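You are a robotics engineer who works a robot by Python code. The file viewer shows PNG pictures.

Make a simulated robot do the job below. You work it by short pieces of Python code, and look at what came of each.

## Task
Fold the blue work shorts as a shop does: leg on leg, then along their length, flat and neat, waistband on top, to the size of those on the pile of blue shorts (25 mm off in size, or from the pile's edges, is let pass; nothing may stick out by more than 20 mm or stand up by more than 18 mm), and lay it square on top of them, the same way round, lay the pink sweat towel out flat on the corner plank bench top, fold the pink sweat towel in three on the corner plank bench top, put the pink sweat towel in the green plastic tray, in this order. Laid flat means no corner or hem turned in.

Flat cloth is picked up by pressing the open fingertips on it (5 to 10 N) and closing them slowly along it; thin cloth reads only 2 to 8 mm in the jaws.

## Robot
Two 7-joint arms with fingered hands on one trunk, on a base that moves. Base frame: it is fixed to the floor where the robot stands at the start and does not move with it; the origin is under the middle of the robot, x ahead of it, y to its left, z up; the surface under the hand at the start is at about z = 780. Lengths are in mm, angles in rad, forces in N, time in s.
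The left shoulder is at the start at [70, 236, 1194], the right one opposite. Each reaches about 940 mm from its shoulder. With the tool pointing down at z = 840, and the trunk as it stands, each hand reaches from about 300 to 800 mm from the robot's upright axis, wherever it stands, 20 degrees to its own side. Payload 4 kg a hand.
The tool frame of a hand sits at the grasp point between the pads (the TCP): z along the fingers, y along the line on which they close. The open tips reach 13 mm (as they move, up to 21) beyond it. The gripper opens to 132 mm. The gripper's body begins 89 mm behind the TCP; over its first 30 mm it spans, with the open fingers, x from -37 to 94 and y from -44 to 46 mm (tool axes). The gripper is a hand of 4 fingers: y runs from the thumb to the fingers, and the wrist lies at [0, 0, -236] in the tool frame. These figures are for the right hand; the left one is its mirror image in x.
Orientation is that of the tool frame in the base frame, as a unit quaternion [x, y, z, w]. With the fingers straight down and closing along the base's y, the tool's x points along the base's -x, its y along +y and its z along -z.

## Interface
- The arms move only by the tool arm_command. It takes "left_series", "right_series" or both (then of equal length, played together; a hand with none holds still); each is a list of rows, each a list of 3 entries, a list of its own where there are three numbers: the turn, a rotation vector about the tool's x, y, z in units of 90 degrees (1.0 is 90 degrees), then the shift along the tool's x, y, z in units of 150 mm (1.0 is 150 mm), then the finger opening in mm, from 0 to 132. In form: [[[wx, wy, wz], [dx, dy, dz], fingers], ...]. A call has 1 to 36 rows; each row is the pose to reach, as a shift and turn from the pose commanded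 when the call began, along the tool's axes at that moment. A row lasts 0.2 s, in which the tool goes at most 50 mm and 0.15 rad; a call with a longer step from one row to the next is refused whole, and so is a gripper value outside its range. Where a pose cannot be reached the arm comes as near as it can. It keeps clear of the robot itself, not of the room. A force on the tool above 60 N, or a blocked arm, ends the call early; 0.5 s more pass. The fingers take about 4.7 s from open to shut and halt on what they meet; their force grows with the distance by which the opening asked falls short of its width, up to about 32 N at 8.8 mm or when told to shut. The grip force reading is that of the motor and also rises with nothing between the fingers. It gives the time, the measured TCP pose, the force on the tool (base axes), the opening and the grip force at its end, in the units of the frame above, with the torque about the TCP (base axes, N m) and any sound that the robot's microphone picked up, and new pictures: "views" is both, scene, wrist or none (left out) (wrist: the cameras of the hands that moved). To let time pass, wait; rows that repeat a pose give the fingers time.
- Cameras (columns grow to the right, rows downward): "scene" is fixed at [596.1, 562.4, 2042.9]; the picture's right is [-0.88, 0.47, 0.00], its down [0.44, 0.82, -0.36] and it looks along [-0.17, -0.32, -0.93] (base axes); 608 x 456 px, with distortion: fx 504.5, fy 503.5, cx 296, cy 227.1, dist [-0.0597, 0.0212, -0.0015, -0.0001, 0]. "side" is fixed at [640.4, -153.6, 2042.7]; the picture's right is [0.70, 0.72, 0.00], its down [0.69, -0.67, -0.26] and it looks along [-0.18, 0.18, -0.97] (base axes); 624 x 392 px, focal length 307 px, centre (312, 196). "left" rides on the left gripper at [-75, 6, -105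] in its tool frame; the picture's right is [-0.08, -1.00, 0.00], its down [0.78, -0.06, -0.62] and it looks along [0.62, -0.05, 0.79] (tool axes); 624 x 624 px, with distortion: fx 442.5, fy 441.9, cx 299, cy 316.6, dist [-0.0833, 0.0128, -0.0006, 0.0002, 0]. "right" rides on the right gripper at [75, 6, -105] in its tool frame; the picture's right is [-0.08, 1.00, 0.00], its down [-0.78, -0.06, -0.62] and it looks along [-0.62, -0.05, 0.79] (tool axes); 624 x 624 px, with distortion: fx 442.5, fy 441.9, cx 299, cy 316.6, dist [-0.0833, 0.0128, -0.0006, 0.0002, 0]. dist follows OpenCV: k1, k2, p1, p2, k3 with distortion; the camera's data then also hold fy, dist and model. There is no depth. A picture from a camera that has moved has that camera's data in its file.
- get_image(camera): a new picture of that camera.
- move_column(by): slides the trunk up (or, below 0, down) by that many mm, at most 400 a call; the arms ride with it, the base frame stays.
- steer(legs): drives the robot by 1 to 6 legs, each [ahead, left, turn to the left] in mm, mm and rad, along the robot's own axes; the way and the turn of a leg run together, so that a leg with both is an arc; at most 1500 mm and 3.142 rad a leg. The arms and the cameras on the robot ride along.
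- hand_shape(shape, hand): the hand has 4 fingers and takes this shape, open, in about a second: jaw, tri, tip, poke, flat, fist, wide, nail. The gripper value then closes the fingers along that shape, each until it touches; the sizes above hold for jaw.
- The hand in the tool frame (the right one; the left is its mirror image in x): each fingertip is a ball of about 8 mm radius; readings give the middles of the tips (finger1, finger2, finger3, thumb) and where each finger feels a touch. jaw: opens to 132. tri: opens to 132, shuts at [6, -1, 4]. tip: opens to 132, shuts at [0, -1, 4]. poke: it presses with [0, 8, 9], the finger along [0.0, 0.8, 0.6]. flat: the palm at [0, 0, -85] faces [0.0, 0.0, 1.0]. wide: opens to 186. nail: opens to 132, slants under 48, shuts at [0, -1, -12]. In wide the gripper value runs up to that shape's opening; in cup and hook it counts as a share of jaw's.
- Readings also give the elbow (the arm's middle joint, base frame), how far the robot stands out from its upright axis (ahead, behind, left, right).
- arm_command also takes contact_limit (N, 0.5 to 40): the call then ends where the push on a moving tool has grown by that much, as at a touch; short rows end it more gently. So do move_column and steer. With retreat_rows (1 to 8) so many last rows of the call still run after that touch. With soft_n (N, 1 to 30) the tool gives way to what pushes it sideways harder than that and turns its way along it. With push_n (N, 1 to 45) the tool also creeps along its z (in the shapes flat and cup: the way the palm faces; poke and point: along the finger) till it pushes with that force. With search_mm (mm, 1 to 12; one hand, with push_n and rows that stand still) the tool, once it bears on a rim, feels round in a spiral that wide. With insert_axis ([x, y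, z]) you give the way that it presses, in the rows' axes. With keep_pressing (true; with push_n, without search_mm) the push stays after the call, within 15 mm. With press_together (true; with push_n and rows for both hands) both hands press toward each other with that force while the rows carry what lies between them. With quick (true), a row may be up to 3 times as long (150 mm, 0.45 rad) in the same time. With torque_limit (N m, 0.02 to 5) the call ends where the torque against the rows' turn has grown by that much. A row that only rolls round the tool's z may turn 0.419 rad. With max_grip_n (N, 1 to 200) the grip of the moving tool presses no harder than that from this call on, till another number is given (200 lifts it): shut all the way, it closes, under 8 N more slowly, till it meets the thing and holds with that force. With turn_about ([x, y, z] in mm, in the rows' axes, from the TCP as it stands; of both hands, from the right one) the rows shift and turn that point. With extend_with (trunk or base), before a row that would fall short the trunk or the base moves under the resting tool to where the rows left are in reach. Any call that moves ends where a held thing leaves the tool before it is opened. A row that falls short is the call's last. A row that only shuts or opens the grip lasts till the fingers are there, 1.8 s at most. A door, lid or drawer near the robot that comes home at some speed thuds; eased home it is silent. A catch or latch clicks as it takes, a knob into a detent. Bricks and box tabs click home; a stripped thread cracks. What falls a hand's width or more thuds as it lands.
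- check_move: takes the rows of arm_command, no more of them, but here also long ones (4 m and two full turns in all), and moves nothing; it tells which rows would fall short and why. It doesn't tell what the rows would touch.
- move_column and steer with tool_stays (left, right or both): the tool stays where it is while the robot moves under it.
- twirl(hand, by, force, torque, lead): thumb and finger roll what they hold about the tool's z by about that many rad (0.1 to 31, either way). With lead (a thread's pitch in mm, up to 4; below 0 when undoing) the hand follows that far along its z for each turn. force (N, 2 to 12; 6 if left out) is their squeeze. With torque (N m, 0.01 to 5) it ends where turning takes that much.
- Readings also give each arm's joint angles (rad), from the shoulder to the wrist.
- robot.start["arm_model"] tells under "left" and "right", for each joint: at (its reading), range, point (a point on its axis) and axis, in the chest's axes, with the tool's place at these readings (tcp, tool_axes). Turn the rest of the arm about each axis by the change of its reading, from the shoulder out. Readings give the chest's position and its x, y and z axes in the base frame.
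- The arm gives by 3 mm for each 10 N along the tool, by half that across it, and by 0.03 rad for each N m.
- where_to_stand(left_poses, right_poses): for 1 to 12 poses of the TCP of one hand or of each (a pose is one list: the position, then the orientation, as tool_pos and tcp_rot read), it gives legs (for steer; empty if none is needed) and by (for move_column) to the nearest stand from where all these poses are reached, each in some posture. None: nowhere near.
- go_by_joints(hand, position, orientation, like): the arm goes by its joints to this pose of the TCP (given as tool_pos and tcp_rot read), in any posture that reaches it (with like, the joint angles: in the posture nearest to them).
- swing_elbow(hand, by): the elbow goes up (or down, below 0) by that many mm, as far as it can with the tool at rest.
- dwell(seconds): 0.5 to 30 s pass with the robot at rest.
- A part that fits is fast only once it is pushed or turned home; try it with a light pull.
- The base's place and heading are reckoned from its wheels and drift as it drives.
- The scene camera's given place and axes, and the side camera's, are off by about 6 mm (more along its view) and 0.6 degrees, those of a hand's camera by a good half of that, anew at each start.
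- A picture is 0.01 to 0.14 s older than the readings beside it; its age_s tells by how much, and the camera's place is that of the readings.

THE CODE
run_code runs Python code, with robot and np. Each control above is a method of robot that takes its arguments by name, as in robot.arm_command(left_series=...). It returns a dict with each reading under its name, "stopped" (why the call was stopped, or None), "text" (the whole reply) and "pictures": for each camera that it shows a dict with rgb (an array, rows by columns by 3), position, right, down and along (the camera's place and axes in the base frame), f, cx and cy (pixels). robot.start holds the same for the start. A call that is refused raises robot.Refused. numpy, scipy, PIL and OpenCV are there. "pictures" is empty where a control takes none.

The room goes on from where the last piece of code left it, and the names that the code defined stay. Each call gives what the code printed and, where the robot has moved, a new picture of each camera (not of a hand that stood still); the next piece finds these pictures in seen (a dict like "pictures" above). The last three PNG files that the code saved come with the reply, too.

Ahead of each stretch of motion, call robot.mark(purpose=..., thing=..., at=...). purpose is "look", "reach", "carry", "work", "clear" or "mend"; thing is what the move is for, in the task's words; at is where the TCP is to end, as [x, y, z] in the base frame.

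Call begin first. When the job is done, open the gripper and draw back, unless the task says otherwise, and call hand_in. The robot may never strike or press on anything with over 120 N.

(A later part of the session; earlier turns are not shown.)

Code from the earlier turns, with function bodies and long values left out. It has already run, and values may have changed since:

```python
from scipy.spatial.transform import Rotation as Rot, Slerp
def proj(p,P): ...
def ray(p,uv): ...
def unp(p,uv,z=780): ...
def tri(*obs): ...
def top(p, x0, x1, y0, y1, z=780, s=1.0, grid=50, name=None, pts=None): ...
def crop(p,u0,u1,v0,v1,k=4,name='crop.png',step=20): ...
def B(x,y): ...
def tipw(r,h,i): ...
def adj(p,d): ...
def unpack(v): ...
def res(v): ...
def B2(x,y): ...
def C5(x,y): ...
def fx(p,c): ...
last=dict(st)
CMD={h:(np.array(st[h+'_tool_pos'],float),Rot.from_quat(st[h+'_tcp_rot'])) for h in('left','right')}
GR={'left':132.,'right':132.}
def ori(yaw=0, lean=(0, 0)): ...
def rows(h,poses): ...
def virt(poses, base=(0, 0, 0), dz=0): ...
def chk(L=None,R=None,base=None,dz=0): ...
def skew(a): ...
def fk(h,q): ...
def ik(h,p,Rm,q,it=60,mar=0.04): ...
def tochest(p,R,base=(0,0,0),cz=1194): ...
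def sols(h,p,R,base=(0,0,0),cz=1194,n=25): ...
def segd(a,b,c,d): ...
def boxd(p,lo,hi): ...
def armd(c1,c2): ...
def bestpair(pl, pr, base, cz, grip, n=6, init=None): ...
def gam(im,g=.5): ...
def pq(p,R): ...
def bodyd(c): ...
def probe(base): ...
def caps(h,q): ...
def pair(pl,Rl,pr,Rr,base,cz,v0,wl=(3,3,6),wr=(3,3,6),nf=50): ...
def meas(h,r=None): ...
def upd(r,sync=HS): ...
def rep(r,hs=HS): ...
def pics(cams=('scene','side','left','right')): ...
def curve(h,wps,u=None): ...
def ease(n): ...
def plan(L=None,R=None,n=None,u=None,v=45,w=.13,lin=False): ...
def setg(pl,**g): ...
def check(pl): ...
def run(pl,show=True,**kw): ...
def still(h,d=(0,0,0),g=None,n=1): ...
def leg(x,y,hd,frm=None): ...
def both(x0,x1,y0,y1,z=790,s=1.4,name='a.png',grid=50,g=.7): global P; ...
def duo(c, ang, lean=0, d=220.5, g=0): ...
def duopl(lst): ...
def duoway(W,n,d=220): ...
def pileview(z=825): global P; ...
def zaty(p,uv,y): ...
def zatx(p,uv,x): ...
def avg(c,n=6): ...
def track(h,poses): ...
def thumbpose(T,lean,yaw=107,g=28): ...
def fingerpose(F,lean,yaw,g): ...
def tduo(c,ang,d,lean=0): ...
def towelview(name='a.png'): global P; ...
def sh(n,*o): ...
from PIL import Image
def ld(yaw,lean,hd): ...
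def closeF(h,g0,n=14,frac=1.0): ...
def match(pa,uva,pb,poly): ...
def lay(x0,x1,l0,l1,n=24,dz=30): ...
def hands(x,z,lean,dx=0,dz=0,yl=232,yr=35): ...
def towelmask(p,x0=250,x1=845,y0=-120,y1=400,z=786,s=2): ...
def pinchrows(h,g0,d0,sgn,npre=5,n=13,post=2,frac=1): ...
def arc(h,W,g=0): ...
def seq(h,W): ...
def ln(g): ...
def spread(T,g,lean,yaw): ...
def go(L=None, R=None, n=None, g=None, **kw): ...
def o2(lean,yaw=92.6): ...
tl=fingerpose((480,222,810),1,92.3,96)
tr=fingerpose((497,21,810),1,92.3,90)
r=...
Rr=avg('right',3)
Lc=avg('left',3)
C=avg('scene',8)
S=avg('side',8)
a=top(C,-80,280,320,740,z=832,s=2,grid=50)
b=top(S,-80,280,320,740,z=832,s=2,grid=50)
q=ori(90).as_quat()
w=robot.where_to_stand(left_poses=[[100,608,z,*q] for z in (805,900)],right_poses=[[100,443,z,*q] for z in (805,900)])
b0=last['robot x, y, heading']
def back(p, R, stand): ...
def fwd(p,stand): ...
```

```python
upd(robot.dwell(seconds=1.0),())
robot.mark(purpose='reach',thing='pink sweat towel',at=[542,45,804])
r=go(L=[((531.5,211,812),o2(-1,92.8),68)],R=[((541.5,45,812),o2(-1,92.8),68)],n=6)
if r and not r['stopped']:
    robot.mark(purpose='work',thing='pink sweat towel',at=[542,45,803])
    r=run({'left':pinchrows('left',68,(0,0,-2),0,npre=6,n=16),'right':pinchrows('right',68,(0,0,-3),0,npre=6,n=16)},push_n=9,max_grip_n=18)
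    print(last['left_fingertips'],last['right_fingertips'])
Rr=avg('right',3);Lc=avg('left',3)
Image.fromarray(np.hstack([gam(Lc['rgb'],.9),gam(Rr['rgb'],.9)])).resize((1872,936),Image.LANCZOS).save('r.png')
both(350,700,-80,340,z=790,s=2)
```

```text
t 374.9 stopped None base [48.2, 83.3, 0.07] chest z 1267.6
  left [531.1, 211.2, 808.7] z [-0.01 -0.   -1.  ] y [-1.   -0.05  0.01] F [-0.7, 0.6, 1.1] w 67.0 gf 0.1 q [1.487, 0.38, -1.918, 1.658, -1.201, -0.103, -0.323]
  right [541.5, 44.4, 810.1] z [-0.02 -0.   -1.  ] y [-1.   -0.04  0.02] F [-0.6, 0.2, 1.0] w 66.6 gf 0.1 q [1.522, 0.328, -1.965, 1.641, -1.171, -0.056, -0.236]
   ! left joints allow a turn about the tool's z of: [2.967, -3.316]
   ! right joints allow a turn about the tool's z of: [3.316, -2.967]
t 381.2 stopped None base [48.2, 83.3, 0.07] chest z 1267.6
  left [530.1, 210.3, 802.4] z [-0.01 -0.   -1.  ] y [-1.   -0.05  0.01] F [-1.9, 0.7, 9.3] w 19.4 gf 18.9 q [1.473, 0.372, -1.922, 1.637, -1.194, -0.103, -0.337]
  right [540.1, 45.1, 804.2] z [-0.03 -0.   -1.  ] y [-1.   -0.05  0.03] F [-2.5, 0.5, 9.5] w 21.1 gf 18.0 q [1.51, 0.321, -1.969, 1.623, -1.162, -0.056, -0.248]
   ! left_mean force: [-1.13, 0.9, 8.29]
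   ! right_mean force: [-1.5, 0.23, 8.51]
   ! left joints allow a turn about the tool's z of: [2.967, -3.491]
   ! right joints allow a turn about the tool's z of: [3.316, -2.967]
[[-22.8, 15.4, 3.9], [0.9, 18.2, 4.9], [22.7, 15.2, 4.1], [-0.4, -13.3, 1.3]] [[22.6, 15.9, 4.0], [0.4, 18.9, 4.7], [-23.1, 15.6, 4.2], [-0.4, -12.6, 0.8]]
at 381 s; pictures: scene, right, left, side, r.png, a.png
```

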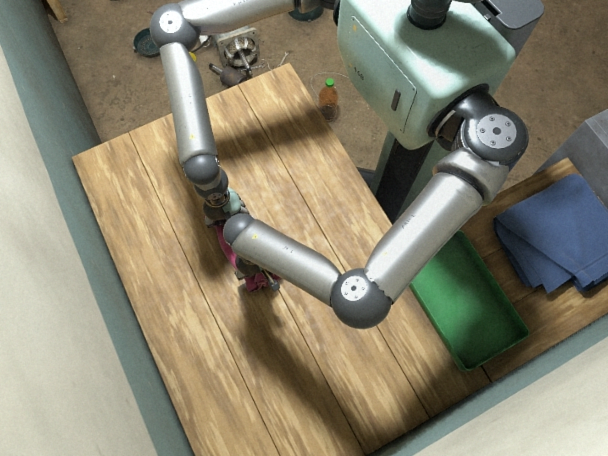

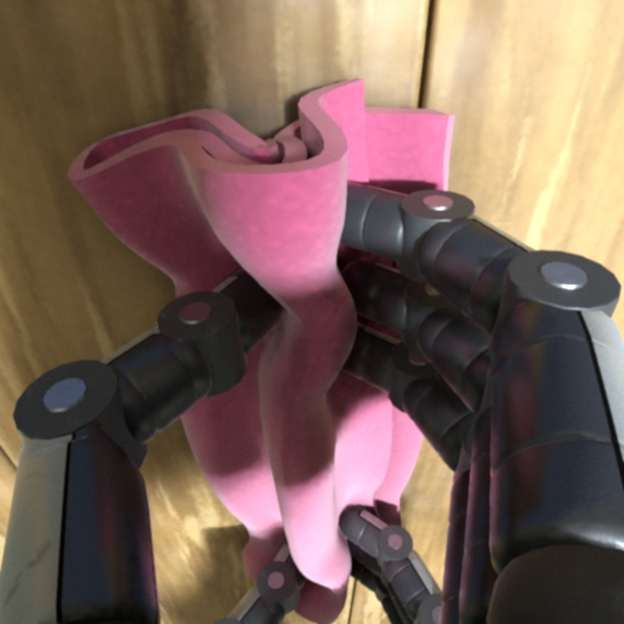

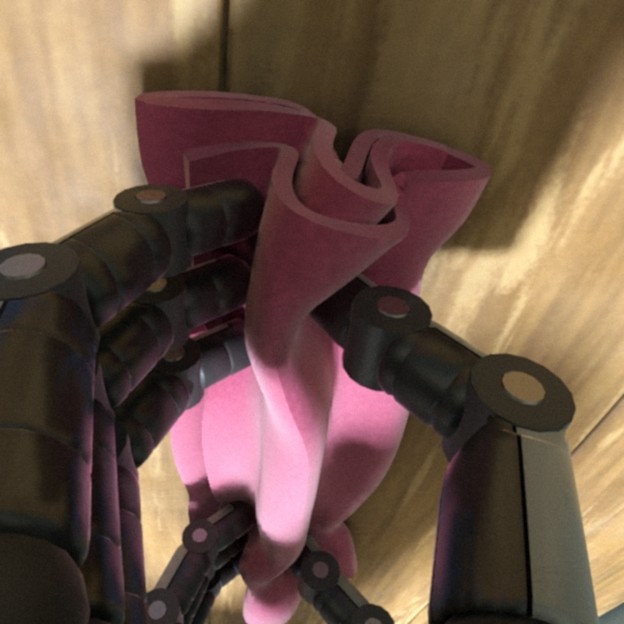

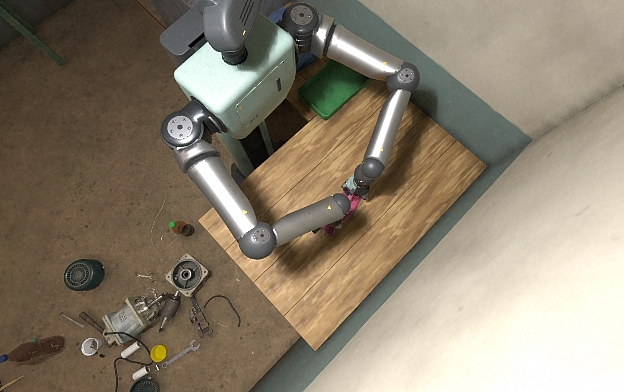

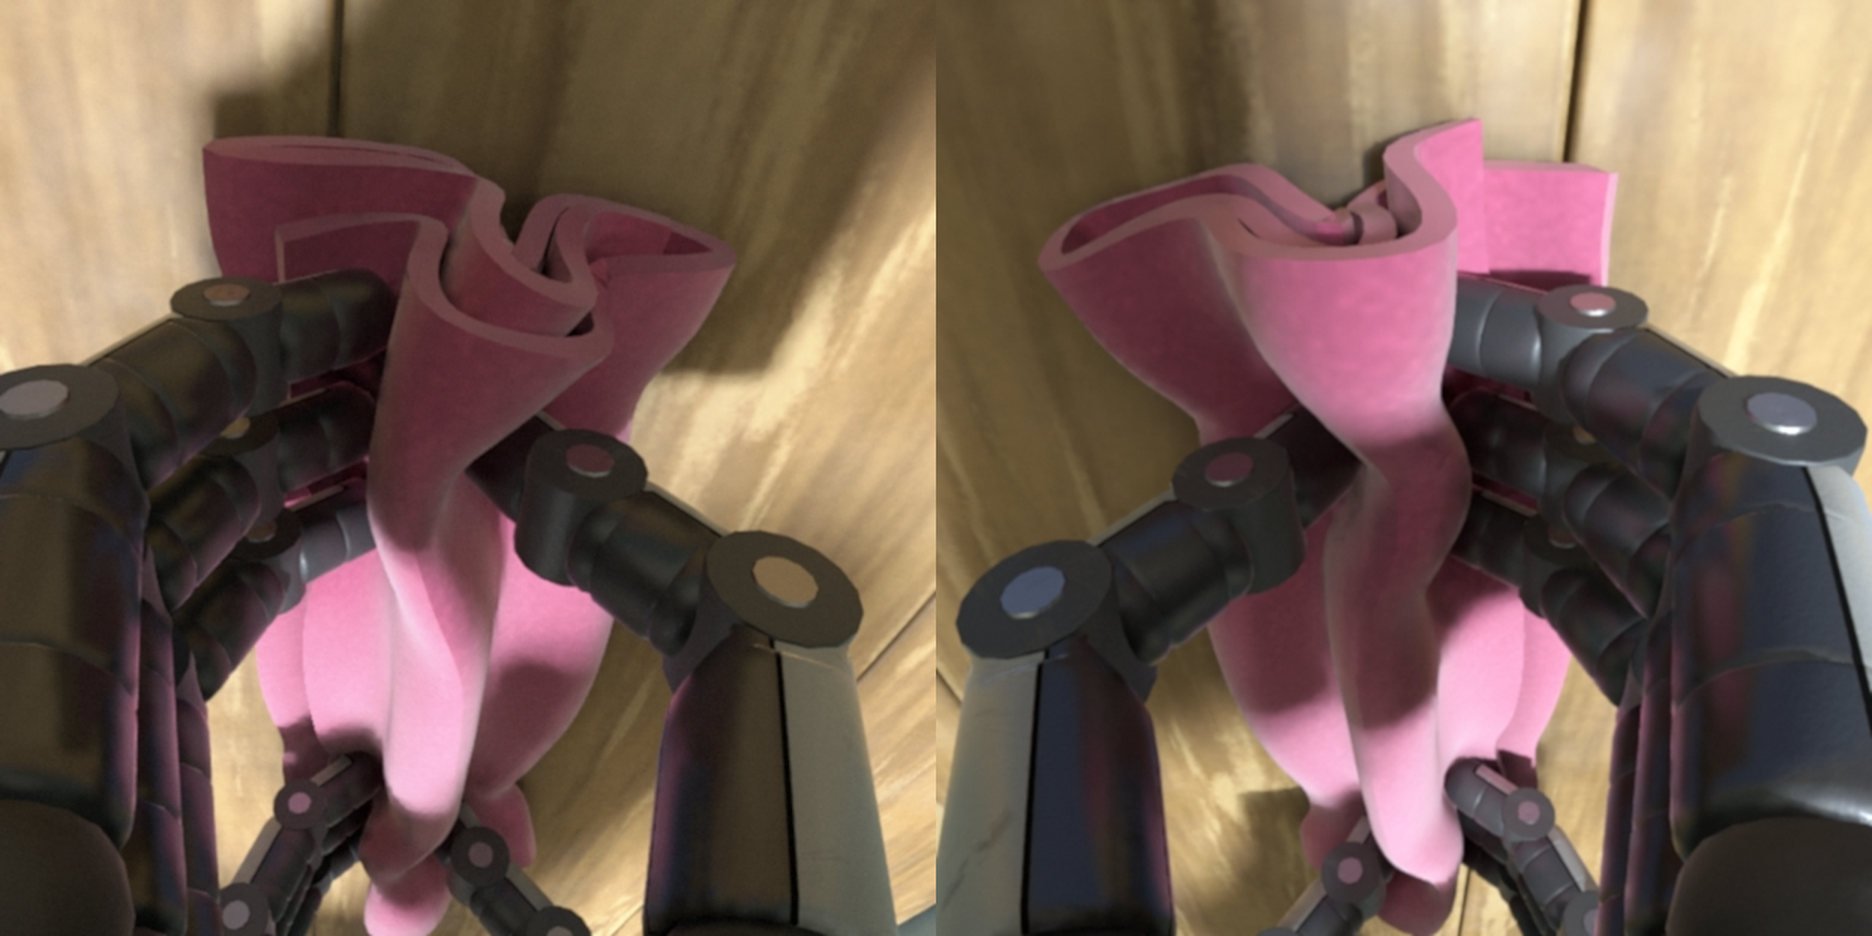

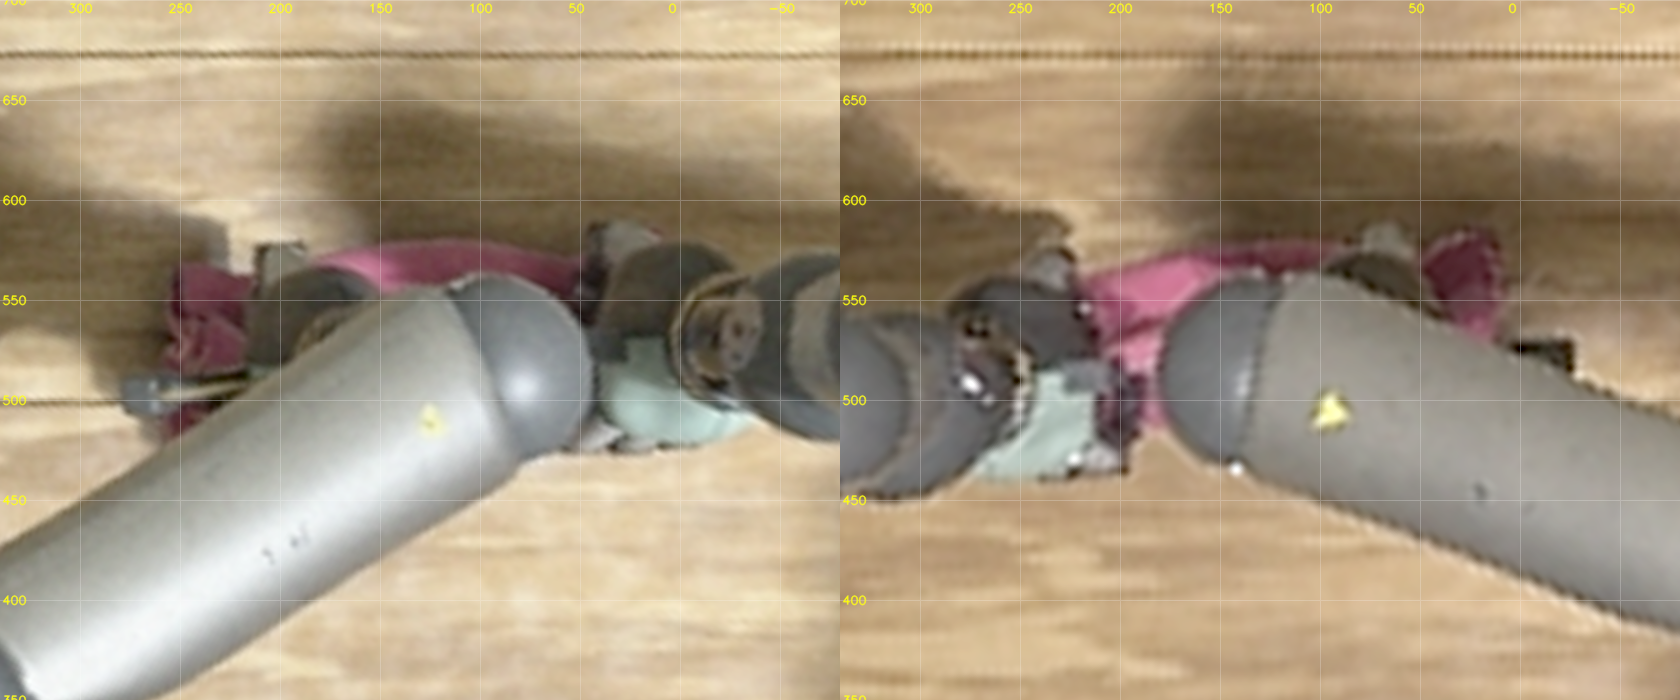

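```python
robot.mark(purpose='carry',thing='pink sweat towel',at=[113,583,905])
b0=last['robot x, y, heading']; st=(-60,80,62)
def rigid(c1,dang,n,lift=None):
    (pl_,Rl),(pr_,Rr_)=CMD['left'],CMD['right']; c0=(pl_+pr_)/2; out={'left':[],'right':[]}; c1=np.array(c1,float)
    for i,s in enumerate(ease(n)):
        sz=s if lift is None else lift[0](s); sx=s if lift is None else lift[1](s)
        T=Rot.from_euler('z',dang*sx,degrees=True); c=c0+(c1-c0)*[sx,sx,sz]
        out['left'].append((c+T.apply(pl_-c0),T*Rl,0)); out['right'].append((c+T.apply(pr_-c0),T*Rr_,0))
    return out
c1,_=back((113,500,905),ori(90),st); dang=-2.8-(62-np.degrees(b0[2]))
pl=rigid(c1,dang,18,(lambda s:1-(1-s)**2.2,lambda s:s*s*(3-2*s)*0.5+0.5*s*s))
print(c1,dang,check(pl))
if 'every row' in check(pl):
    r=run(pl)
    if not r['stopped'] and min(last['left_finger_force'],last['right_finger_force'])>12:
        r=robot.steer(legs=[leg(*st)]); upd(r); rep(r)
Rr=avg('right',3);Lc=avg('left',3)
Image.fromarray(np.hstack([gam(Lc['rgb'],.8),gam(Rr['rgb'],.8)])).resize((1872,936),Image.LANCZOS).save('r.png')
both(-80,300,300,740,z=832,s=1.9)
```

```text
[496.04205353 159.23744196 905.        ] -60.78929543408424 every row is in reach
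t 385.3 stopped None base [48.2, 83.3, 0.07] chest z 1271.1
  left [566.4, 204.7, 900.0] z [-0.02  0.01 -1.  ] y [-0.53  0.85  0.02] F [-2.9, -0.9, -0.5] w 14.3 gf 18.4 q [1.77, 0.302, -2.039, 1.649, -1.164, 0.164, -1.323]
  right [428.1, 113.9, 902.2] z [-0.01  0.02 -1.  ] y [-0.53  0.85  0.02] F [1.9, 1.7, -0.4] w 16.0 gf 17.8 q [1.724, 0.18, -1.913, 2.026, -1.203, 0.002, 1.337]
   ! left joints allow a turn about the tool's z of: [1.92, -4.363]
   ! right joints allow a turn about the tool's z of: [1.745, -4.538]
t 388.7 stopped None base [-60.2, 80.8, 1.077] chest z 1271.1
  left [113.8, 582.9, 900.3] z [-0.02 -0.   -1.  ] y [-1.    0.01  0.02] F [-0.6, -1.5, -0.5] w 12.2 gf 18.1 q [1.77, 0.302, -2.039, 1.653, -1.162, 0.162, -1.323]
  right [116.4, 418.0, 902.5] z [-0.02  0.   -1.  ] y [-1.    0.01  0.02] F [-0.7, 1.6, -0.3] w 15.3 gf 17.7 q [1.724, 0.182, -1.911, 2.026, -1.204, 0.003, 1.339]
at 389 s; pictures: scene, right, left, side, r.png, a.png
```

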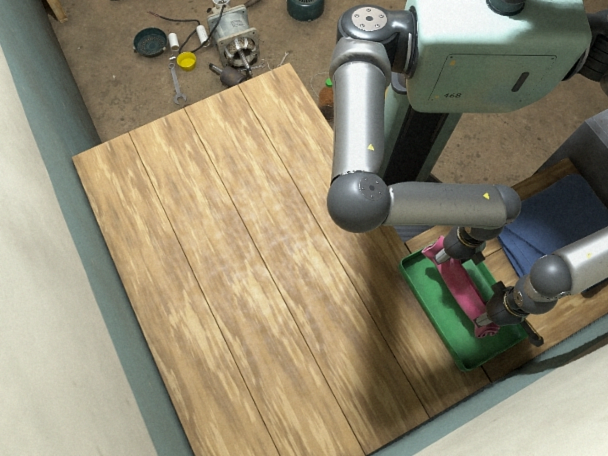

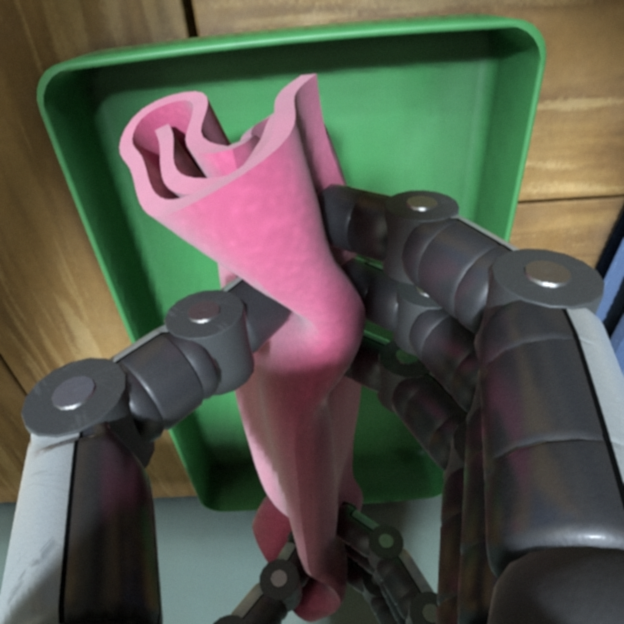

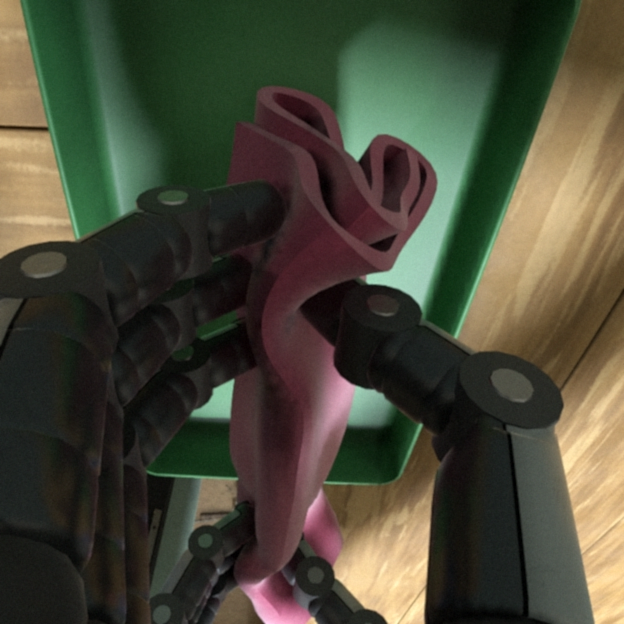

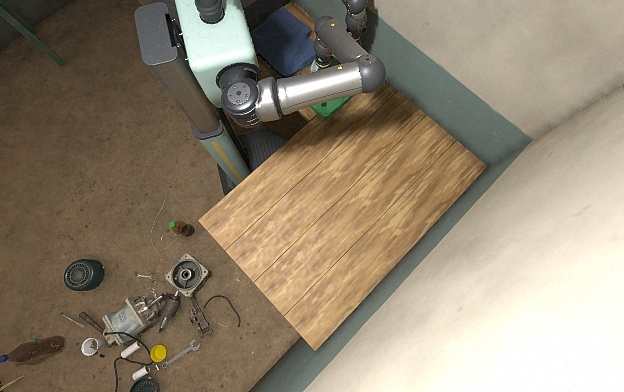

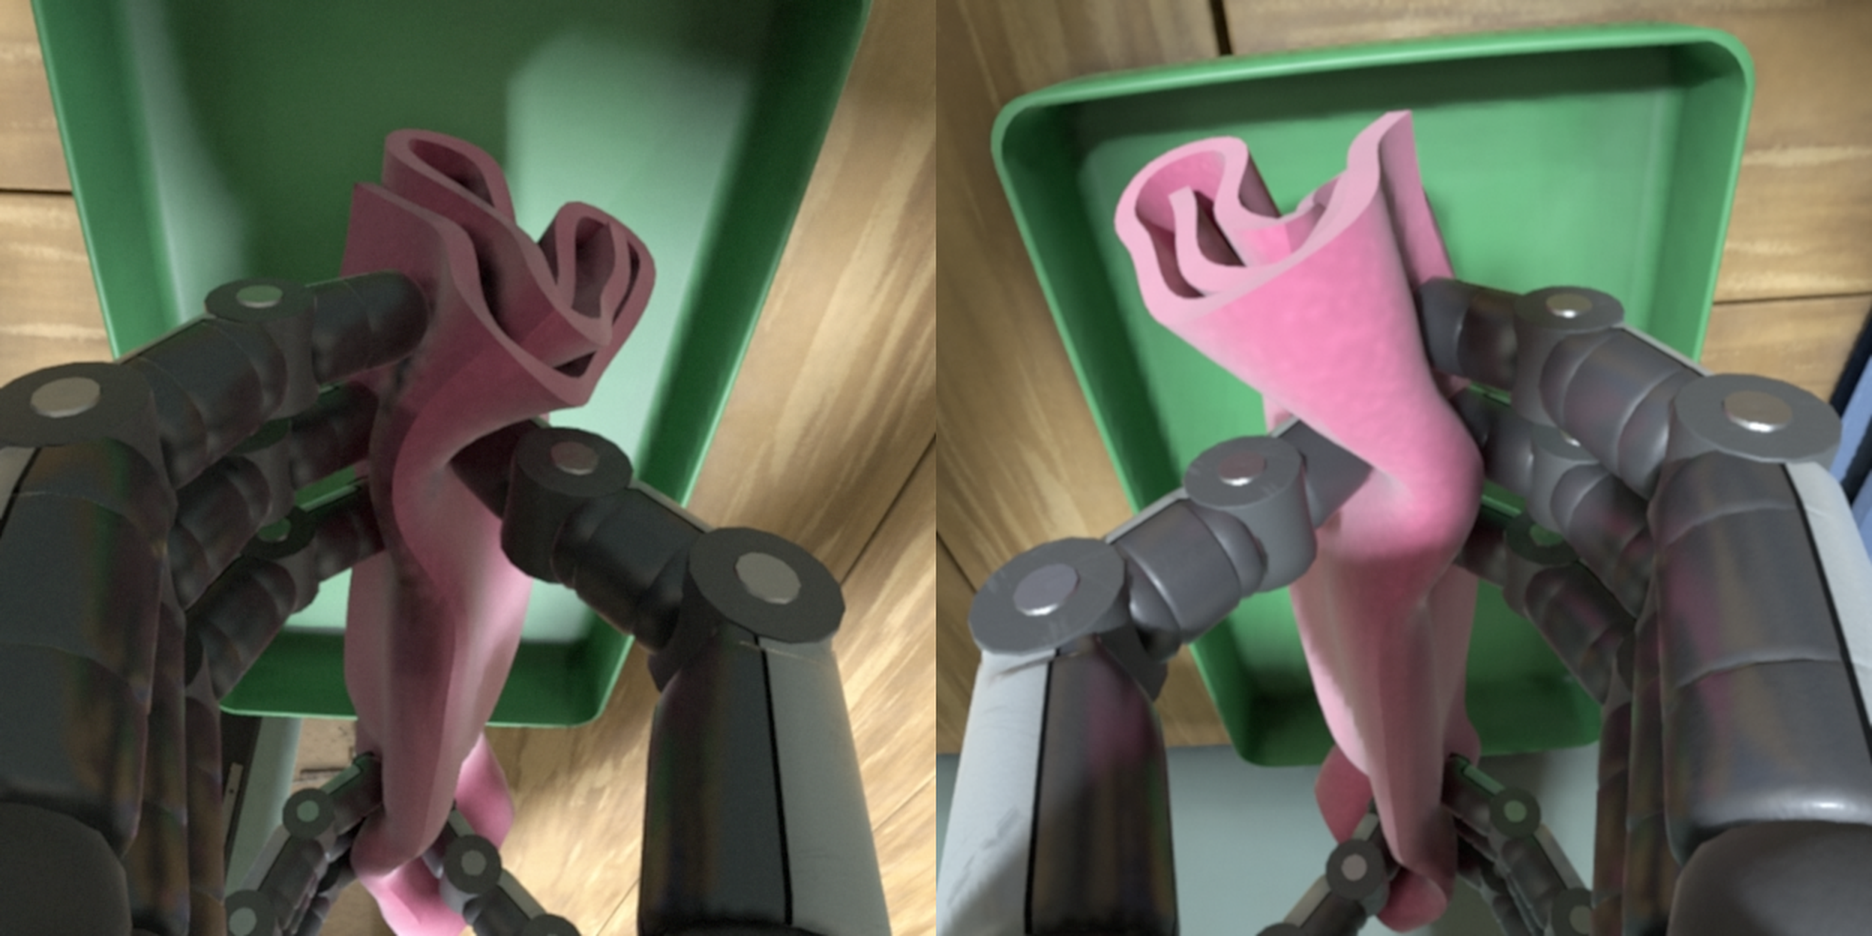

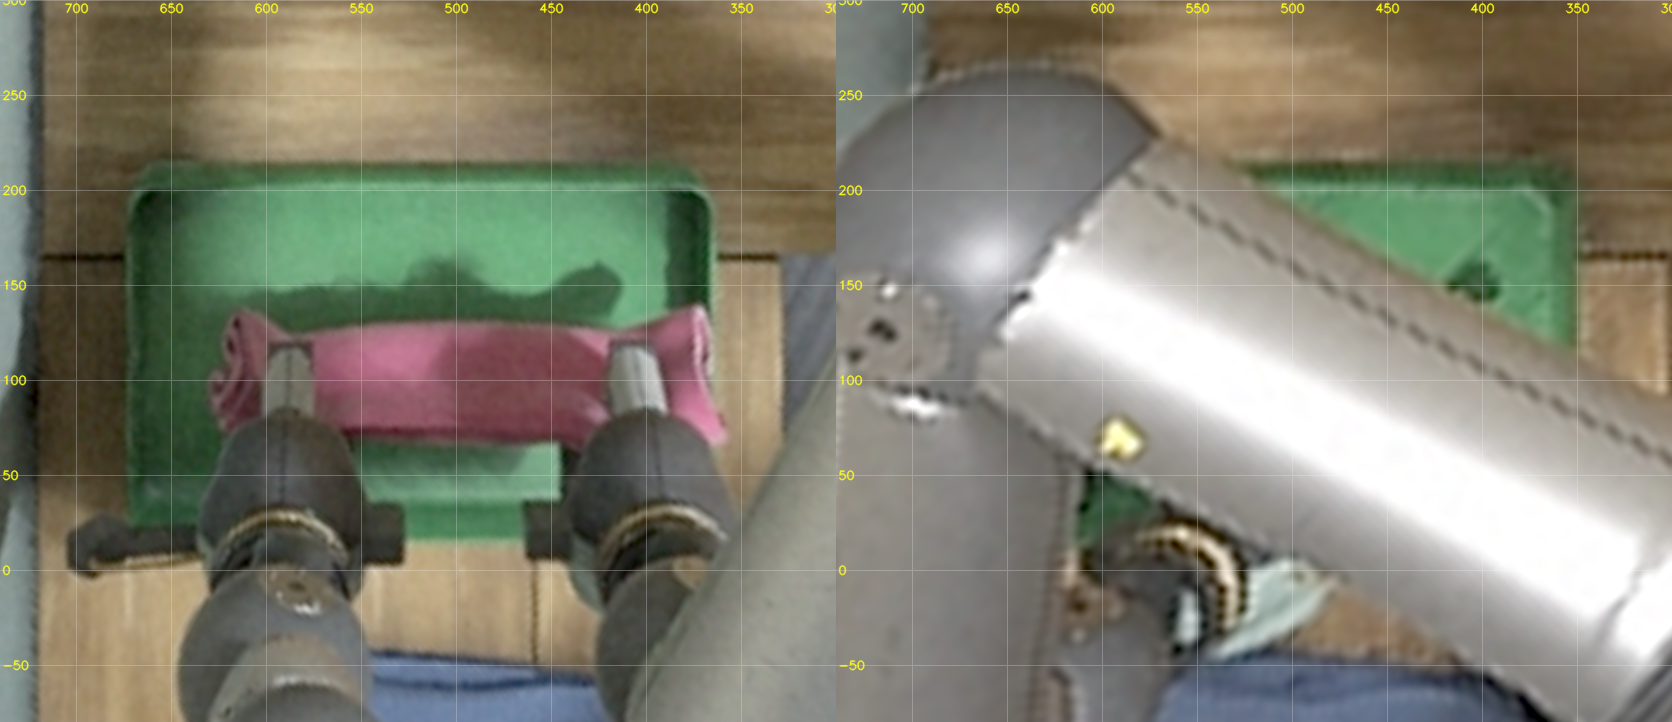

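```python
X,e=tri((Rr,(38,95)),(Lc,(404,478)));print('rim corner',X.round(),e)
for z in (826,832):
    print(z,'R rim: near end',unp(Rr,[(150,46),(300,30),(450,20)],z)[:,:2].round().tolist(),'+x side',unp(Rr,[(52,160),(105,280),(180,450)],z)[:,:2].round().tolist(),'-x side',unp(Rr,[(541,80),(513,230)],z)[:,:2].round().tolist(),'far end',unp(Rr,[(230,510),(400,499)],z)[:,:2].round().tolist())
    print(z,'L rim: -x side',unp(Lc,[(24,10),(72,230)],z)[:,:2].round().tolist(),'+x side',unp(Lc,[(577,10),(460,335)],z)[:,:2].round().tolist(),'near end',unp(Lc,[(180,476),(370,483)],z)[:,:2].round().tolist())
a=top(Lc,-20,240,340,700,z=830,s=2.4,grid=20); b=top(Rr,-20,240,340,700,z=830,s=2.4,grid=20)
Image.fromarray(gam(np.hstack([a,b]),.7)).save('a.png')
C=avg('scene',8); crop(C,395,545,220,380,k=7,name='b.png',step=10)
```

```text
rim corner [209. 368. 824.] [3.3, 3.3]
826 R rim: near end [[164.0, 357.0], [109.0, 357.0], [56.0, 358.0]] +x side [[216.0, 393.0], [214.0, 453.0], [213.0, 594.0]] -x side [[18.0, 380.0], [17.0, 445.0]] far end [[194.0, 679.0], [56.0, 680.0]]
826 L rim: -x side [[12.0, 646.0], [10.0, 560.0]] +x side [[203.0, 660.0], [203.0, 512.0]] near end [[40.0, 361.0], [180.0, 366.0]]
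832 R rim: near end [[162.0, 356.0], [109.0, 357.0], [58.0, 357.0]] +x side [[213.0, 391.0], [211.0, 449.0], [209.0, 586.0]] -x side [[21.0, 379.0], [20.0, 442.0]] far end [[191.0, 668.0], [58.0, 669.0]]
832 L rim: -x side [[16.0, 647.0], [14.0, 563.0]] +x side [[200.0, 660.0], [200.0, 517.0]] near end [[42.0, 371.0], [178.0, 376.0]]
at 389 s; pictures: a.png, b.png
```

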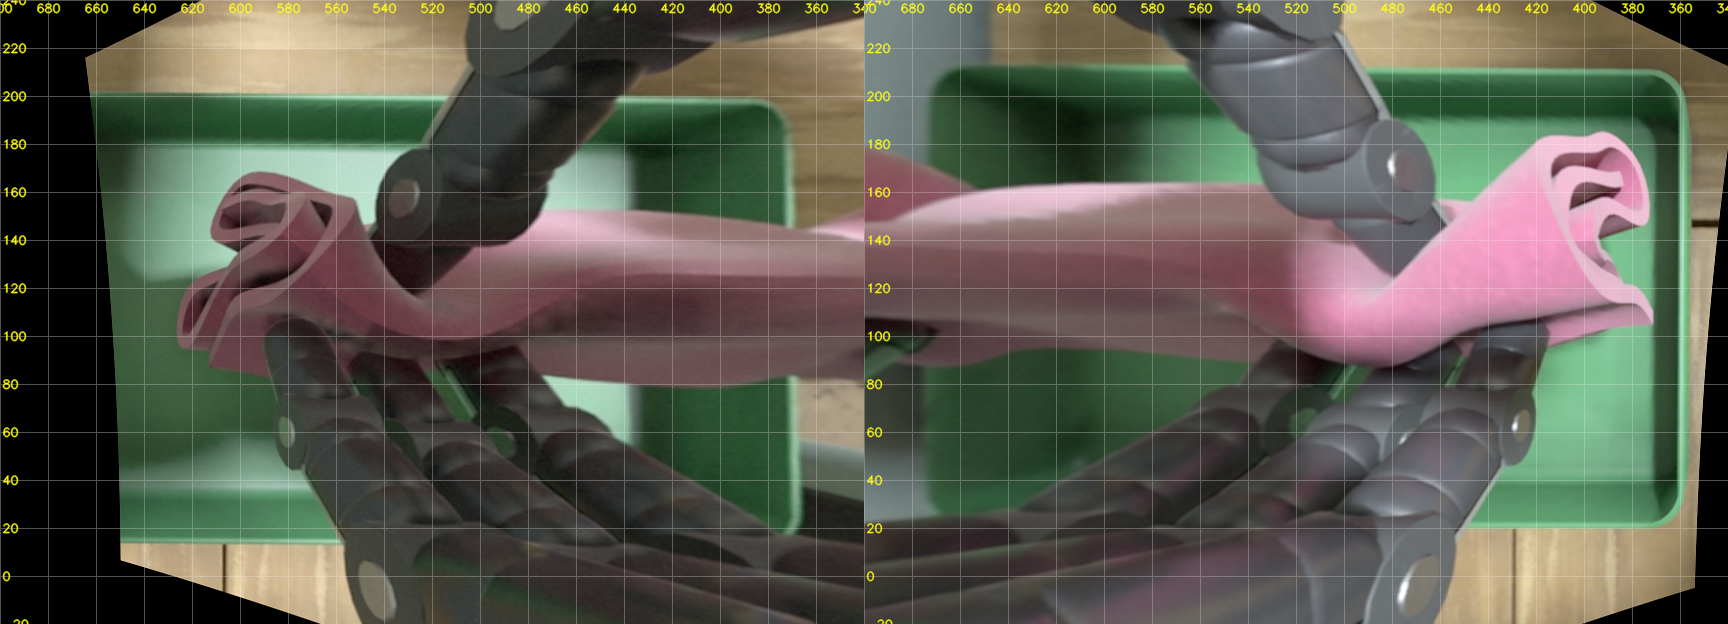

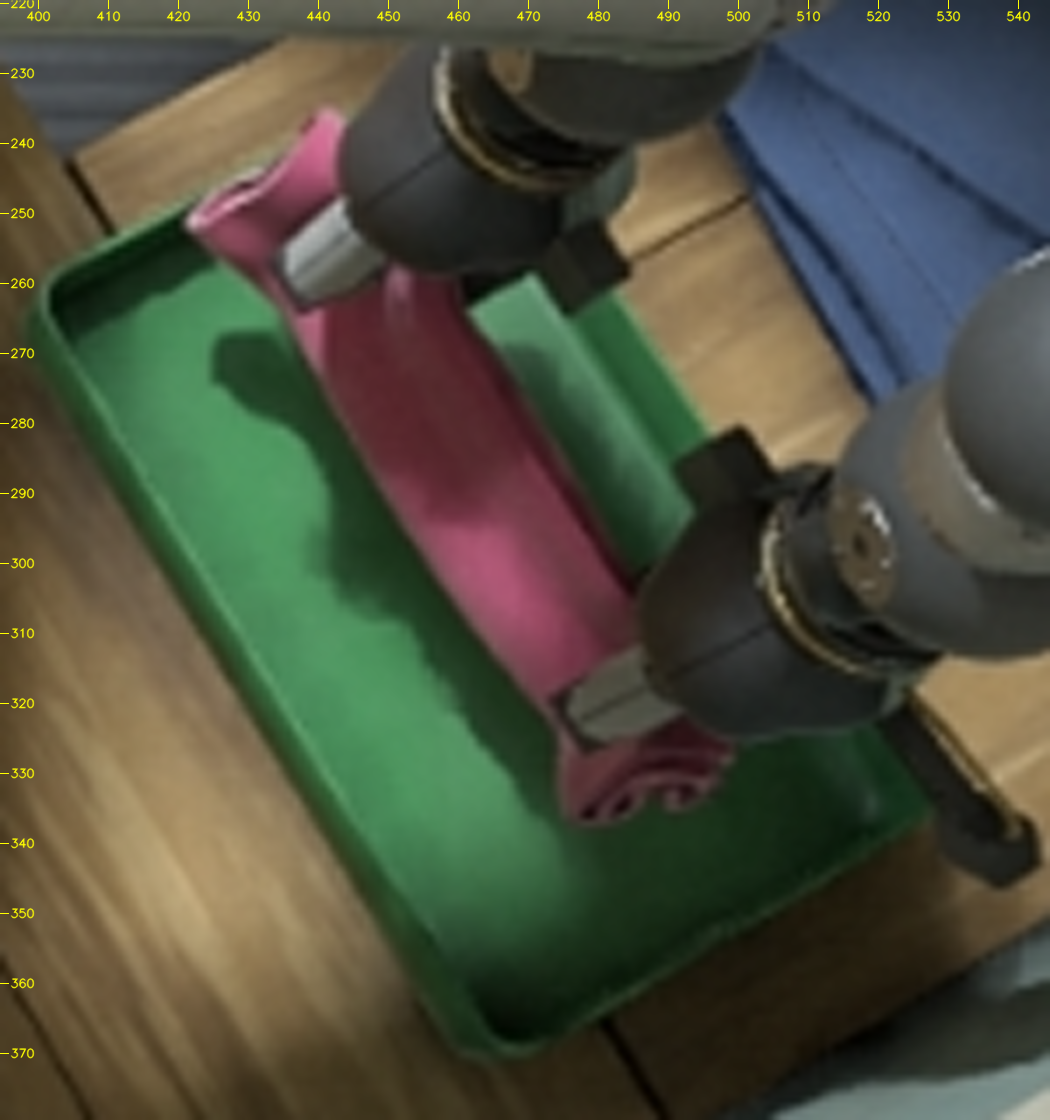

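```python
robot.mark(purpose='carry',thing='pink sweat towel',at=[115,437,824])
pl=rigid((112,519.5,823),1.2,12,(lambda s:s**1.3,lambda s:1-(1-s)**2))
print(check(pl))
r=run(pl)
Rr=avg('right',3);Lc=avg('left',3)
Image.fromarray(np.hstack([gam(Lc['rgb'],.7),gam(Rr['rgb'],.8)])).resize((1872,936),Image.LANCZOS).save('r.png')
C=avg('scene',8); Image.fromarray(gam(crop(C,395,545,220,380,k=7,name=None,step=10),.7)).save('b.png')
```

```text
every row is in reach
t 391.6 stopped None base [-60.3, 80.8, 1.077] chest z 1271.1
  left [109.3, 601.2, 821.9] z [-0.02 -0.   -1.  ] y [-1.   -0.01  0.02] F [-0.8, -1.2, 0.8] w 11.9 gf 18.0 q [1.627, 0.274, -2.11, 1.506, -1.065, 0.091, -1.405]
  right [114.7, 437.4, 824.0] z [-0.02  0.   -1.  ] y [-1.   -0.01  0.02] F [-0.7, 0.8, 0.3] w 15.3 gf 18.1 q [1.576, 0.117, -2.016, 1.84, -1.121, -0.108, 1.196]
   ! left joints allow a turn about the tool's z of: [1.745, -4.538]
   ! right joints allow a turn about the tool's z of: [1.92, -4.363]
at 392 s; pictures: scene, right, left, side, r.png, b.png
```

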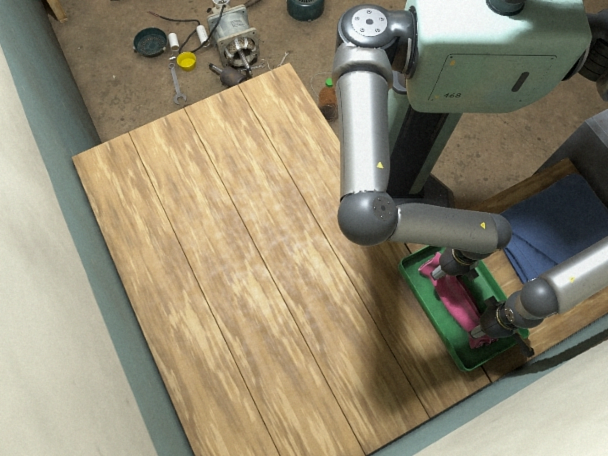

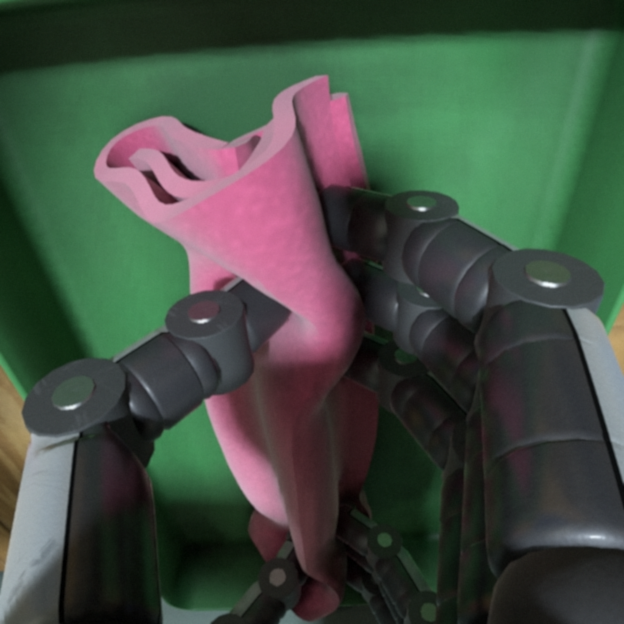

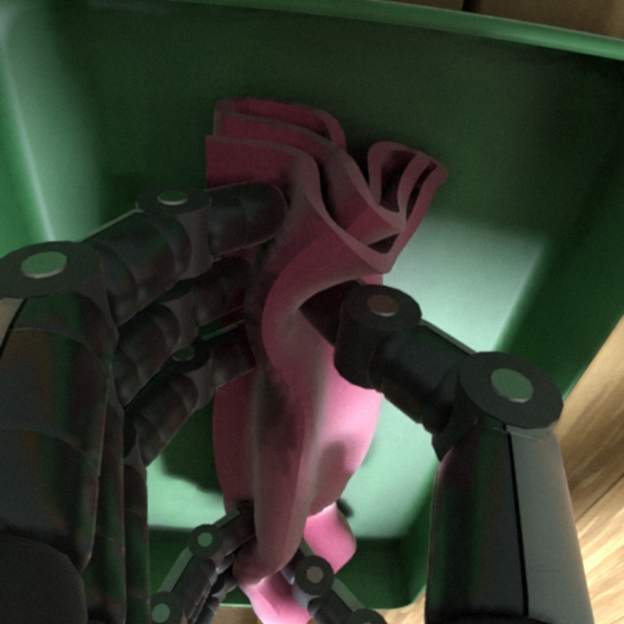

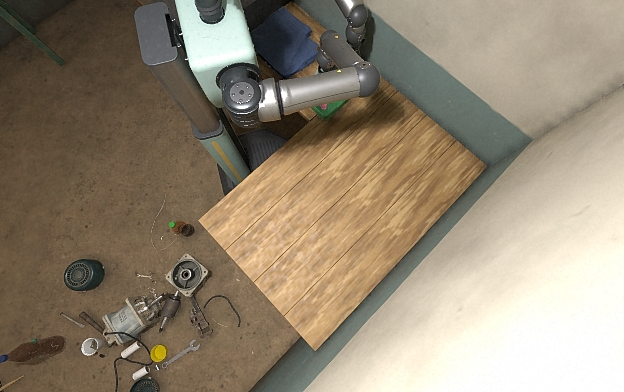

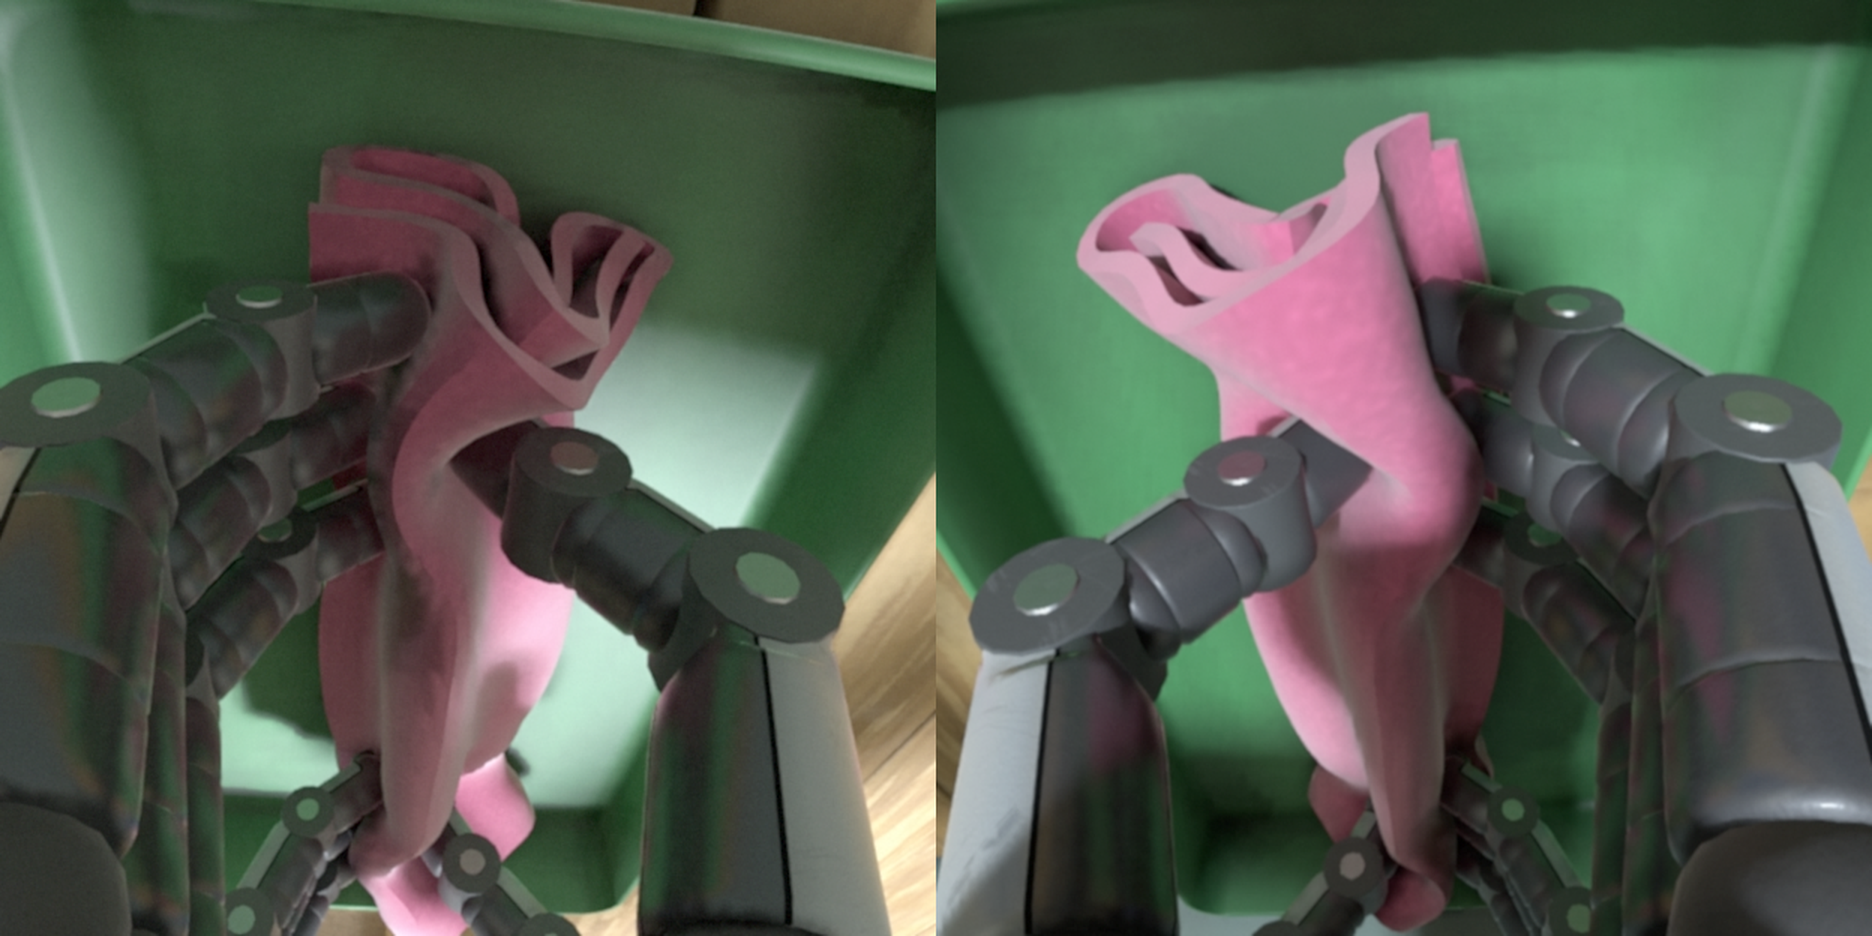

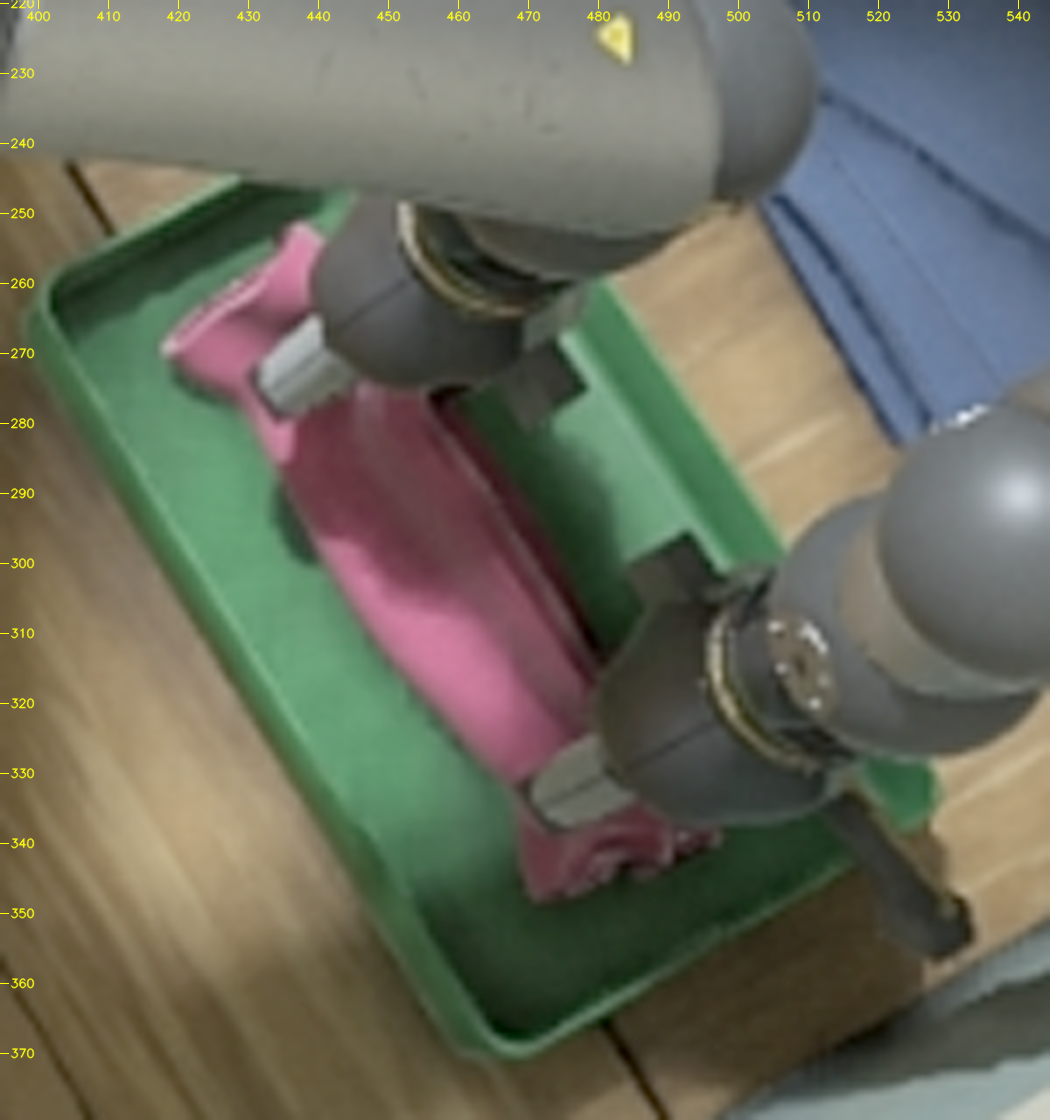

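```python
print(CMD, GR)
P=pics()
print(P.keys() if hasattr(P,'keys') else type(P))
```

```text
{'left': (array([108.97358259, 601.90469221, 821.9       ]), Rotation.from_matrix(array([[ 0.00966205, -0.99983333, -0.01549076],
                            [-0.99994394, -0.00959371, -0.00448025],
                            [ 0.00433089,  0.01553318, -0.99986997]]))), 'right': (array([115.02641741, 437.09530779, 824.1       ]), Rotation.from_matrix(array([[ 9.62995411e-03, -9.99697643e-01, -2.26249316e-02],
                            [-9.99953623e-01, -9.62459209e-03, -3.45878495e-04],
                            [ 1.28018179e-04,  2.26272131e-02, -9.99743964e-01]])))} {'left': 0, 'right': 0}
dict_keys(['scene', 'side', 'left', 'right'])
at 392 s; pictures: none, as the robot has not moved
```

```python
a=crop(P['scene'],395,545,220,380,k=5,name='crop.png')
Image.fromarray(np.hstack([gam(P['left']['rgb'],.7),gam(P['right']['rgb'],.7)])).save('h.png')
both(-50,280,330,720,z=790,s=2)
rep(last,['left','right'])
```

```text
t 391.6 stopped None base [-60.3, 80.8, 1.077] chest z 1271.1
  left [109.3, 601.2, 821.9] z [-0.02 -0.   -1.  ] y [-1.   -0.01  0.02] F [-0.8, -1.2, 0.8] w 11.9 gf 18.0 q [1.627, 0.274, -2.11, 1.506, -1.065, 0.091, -1.405]
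  right [114.7, 437.4, 824.0] z [-0.02  0.   -1.  ] y [-1.   -0.01  0.02] F [-0.7, 0.8, 0.3] w 15.3 gf 18.1 q [1.576, 0.117, -2.016, 1.84, -1.121, -0.108, 1.196]
   ! left joints allow a turn about the tool's z of: [1.745, -4.538]
   ! right joints allow a turn about the tool's z of: [1.92, -4.363]
at 392 s; pictures: crop.png, h.png, a.png
```

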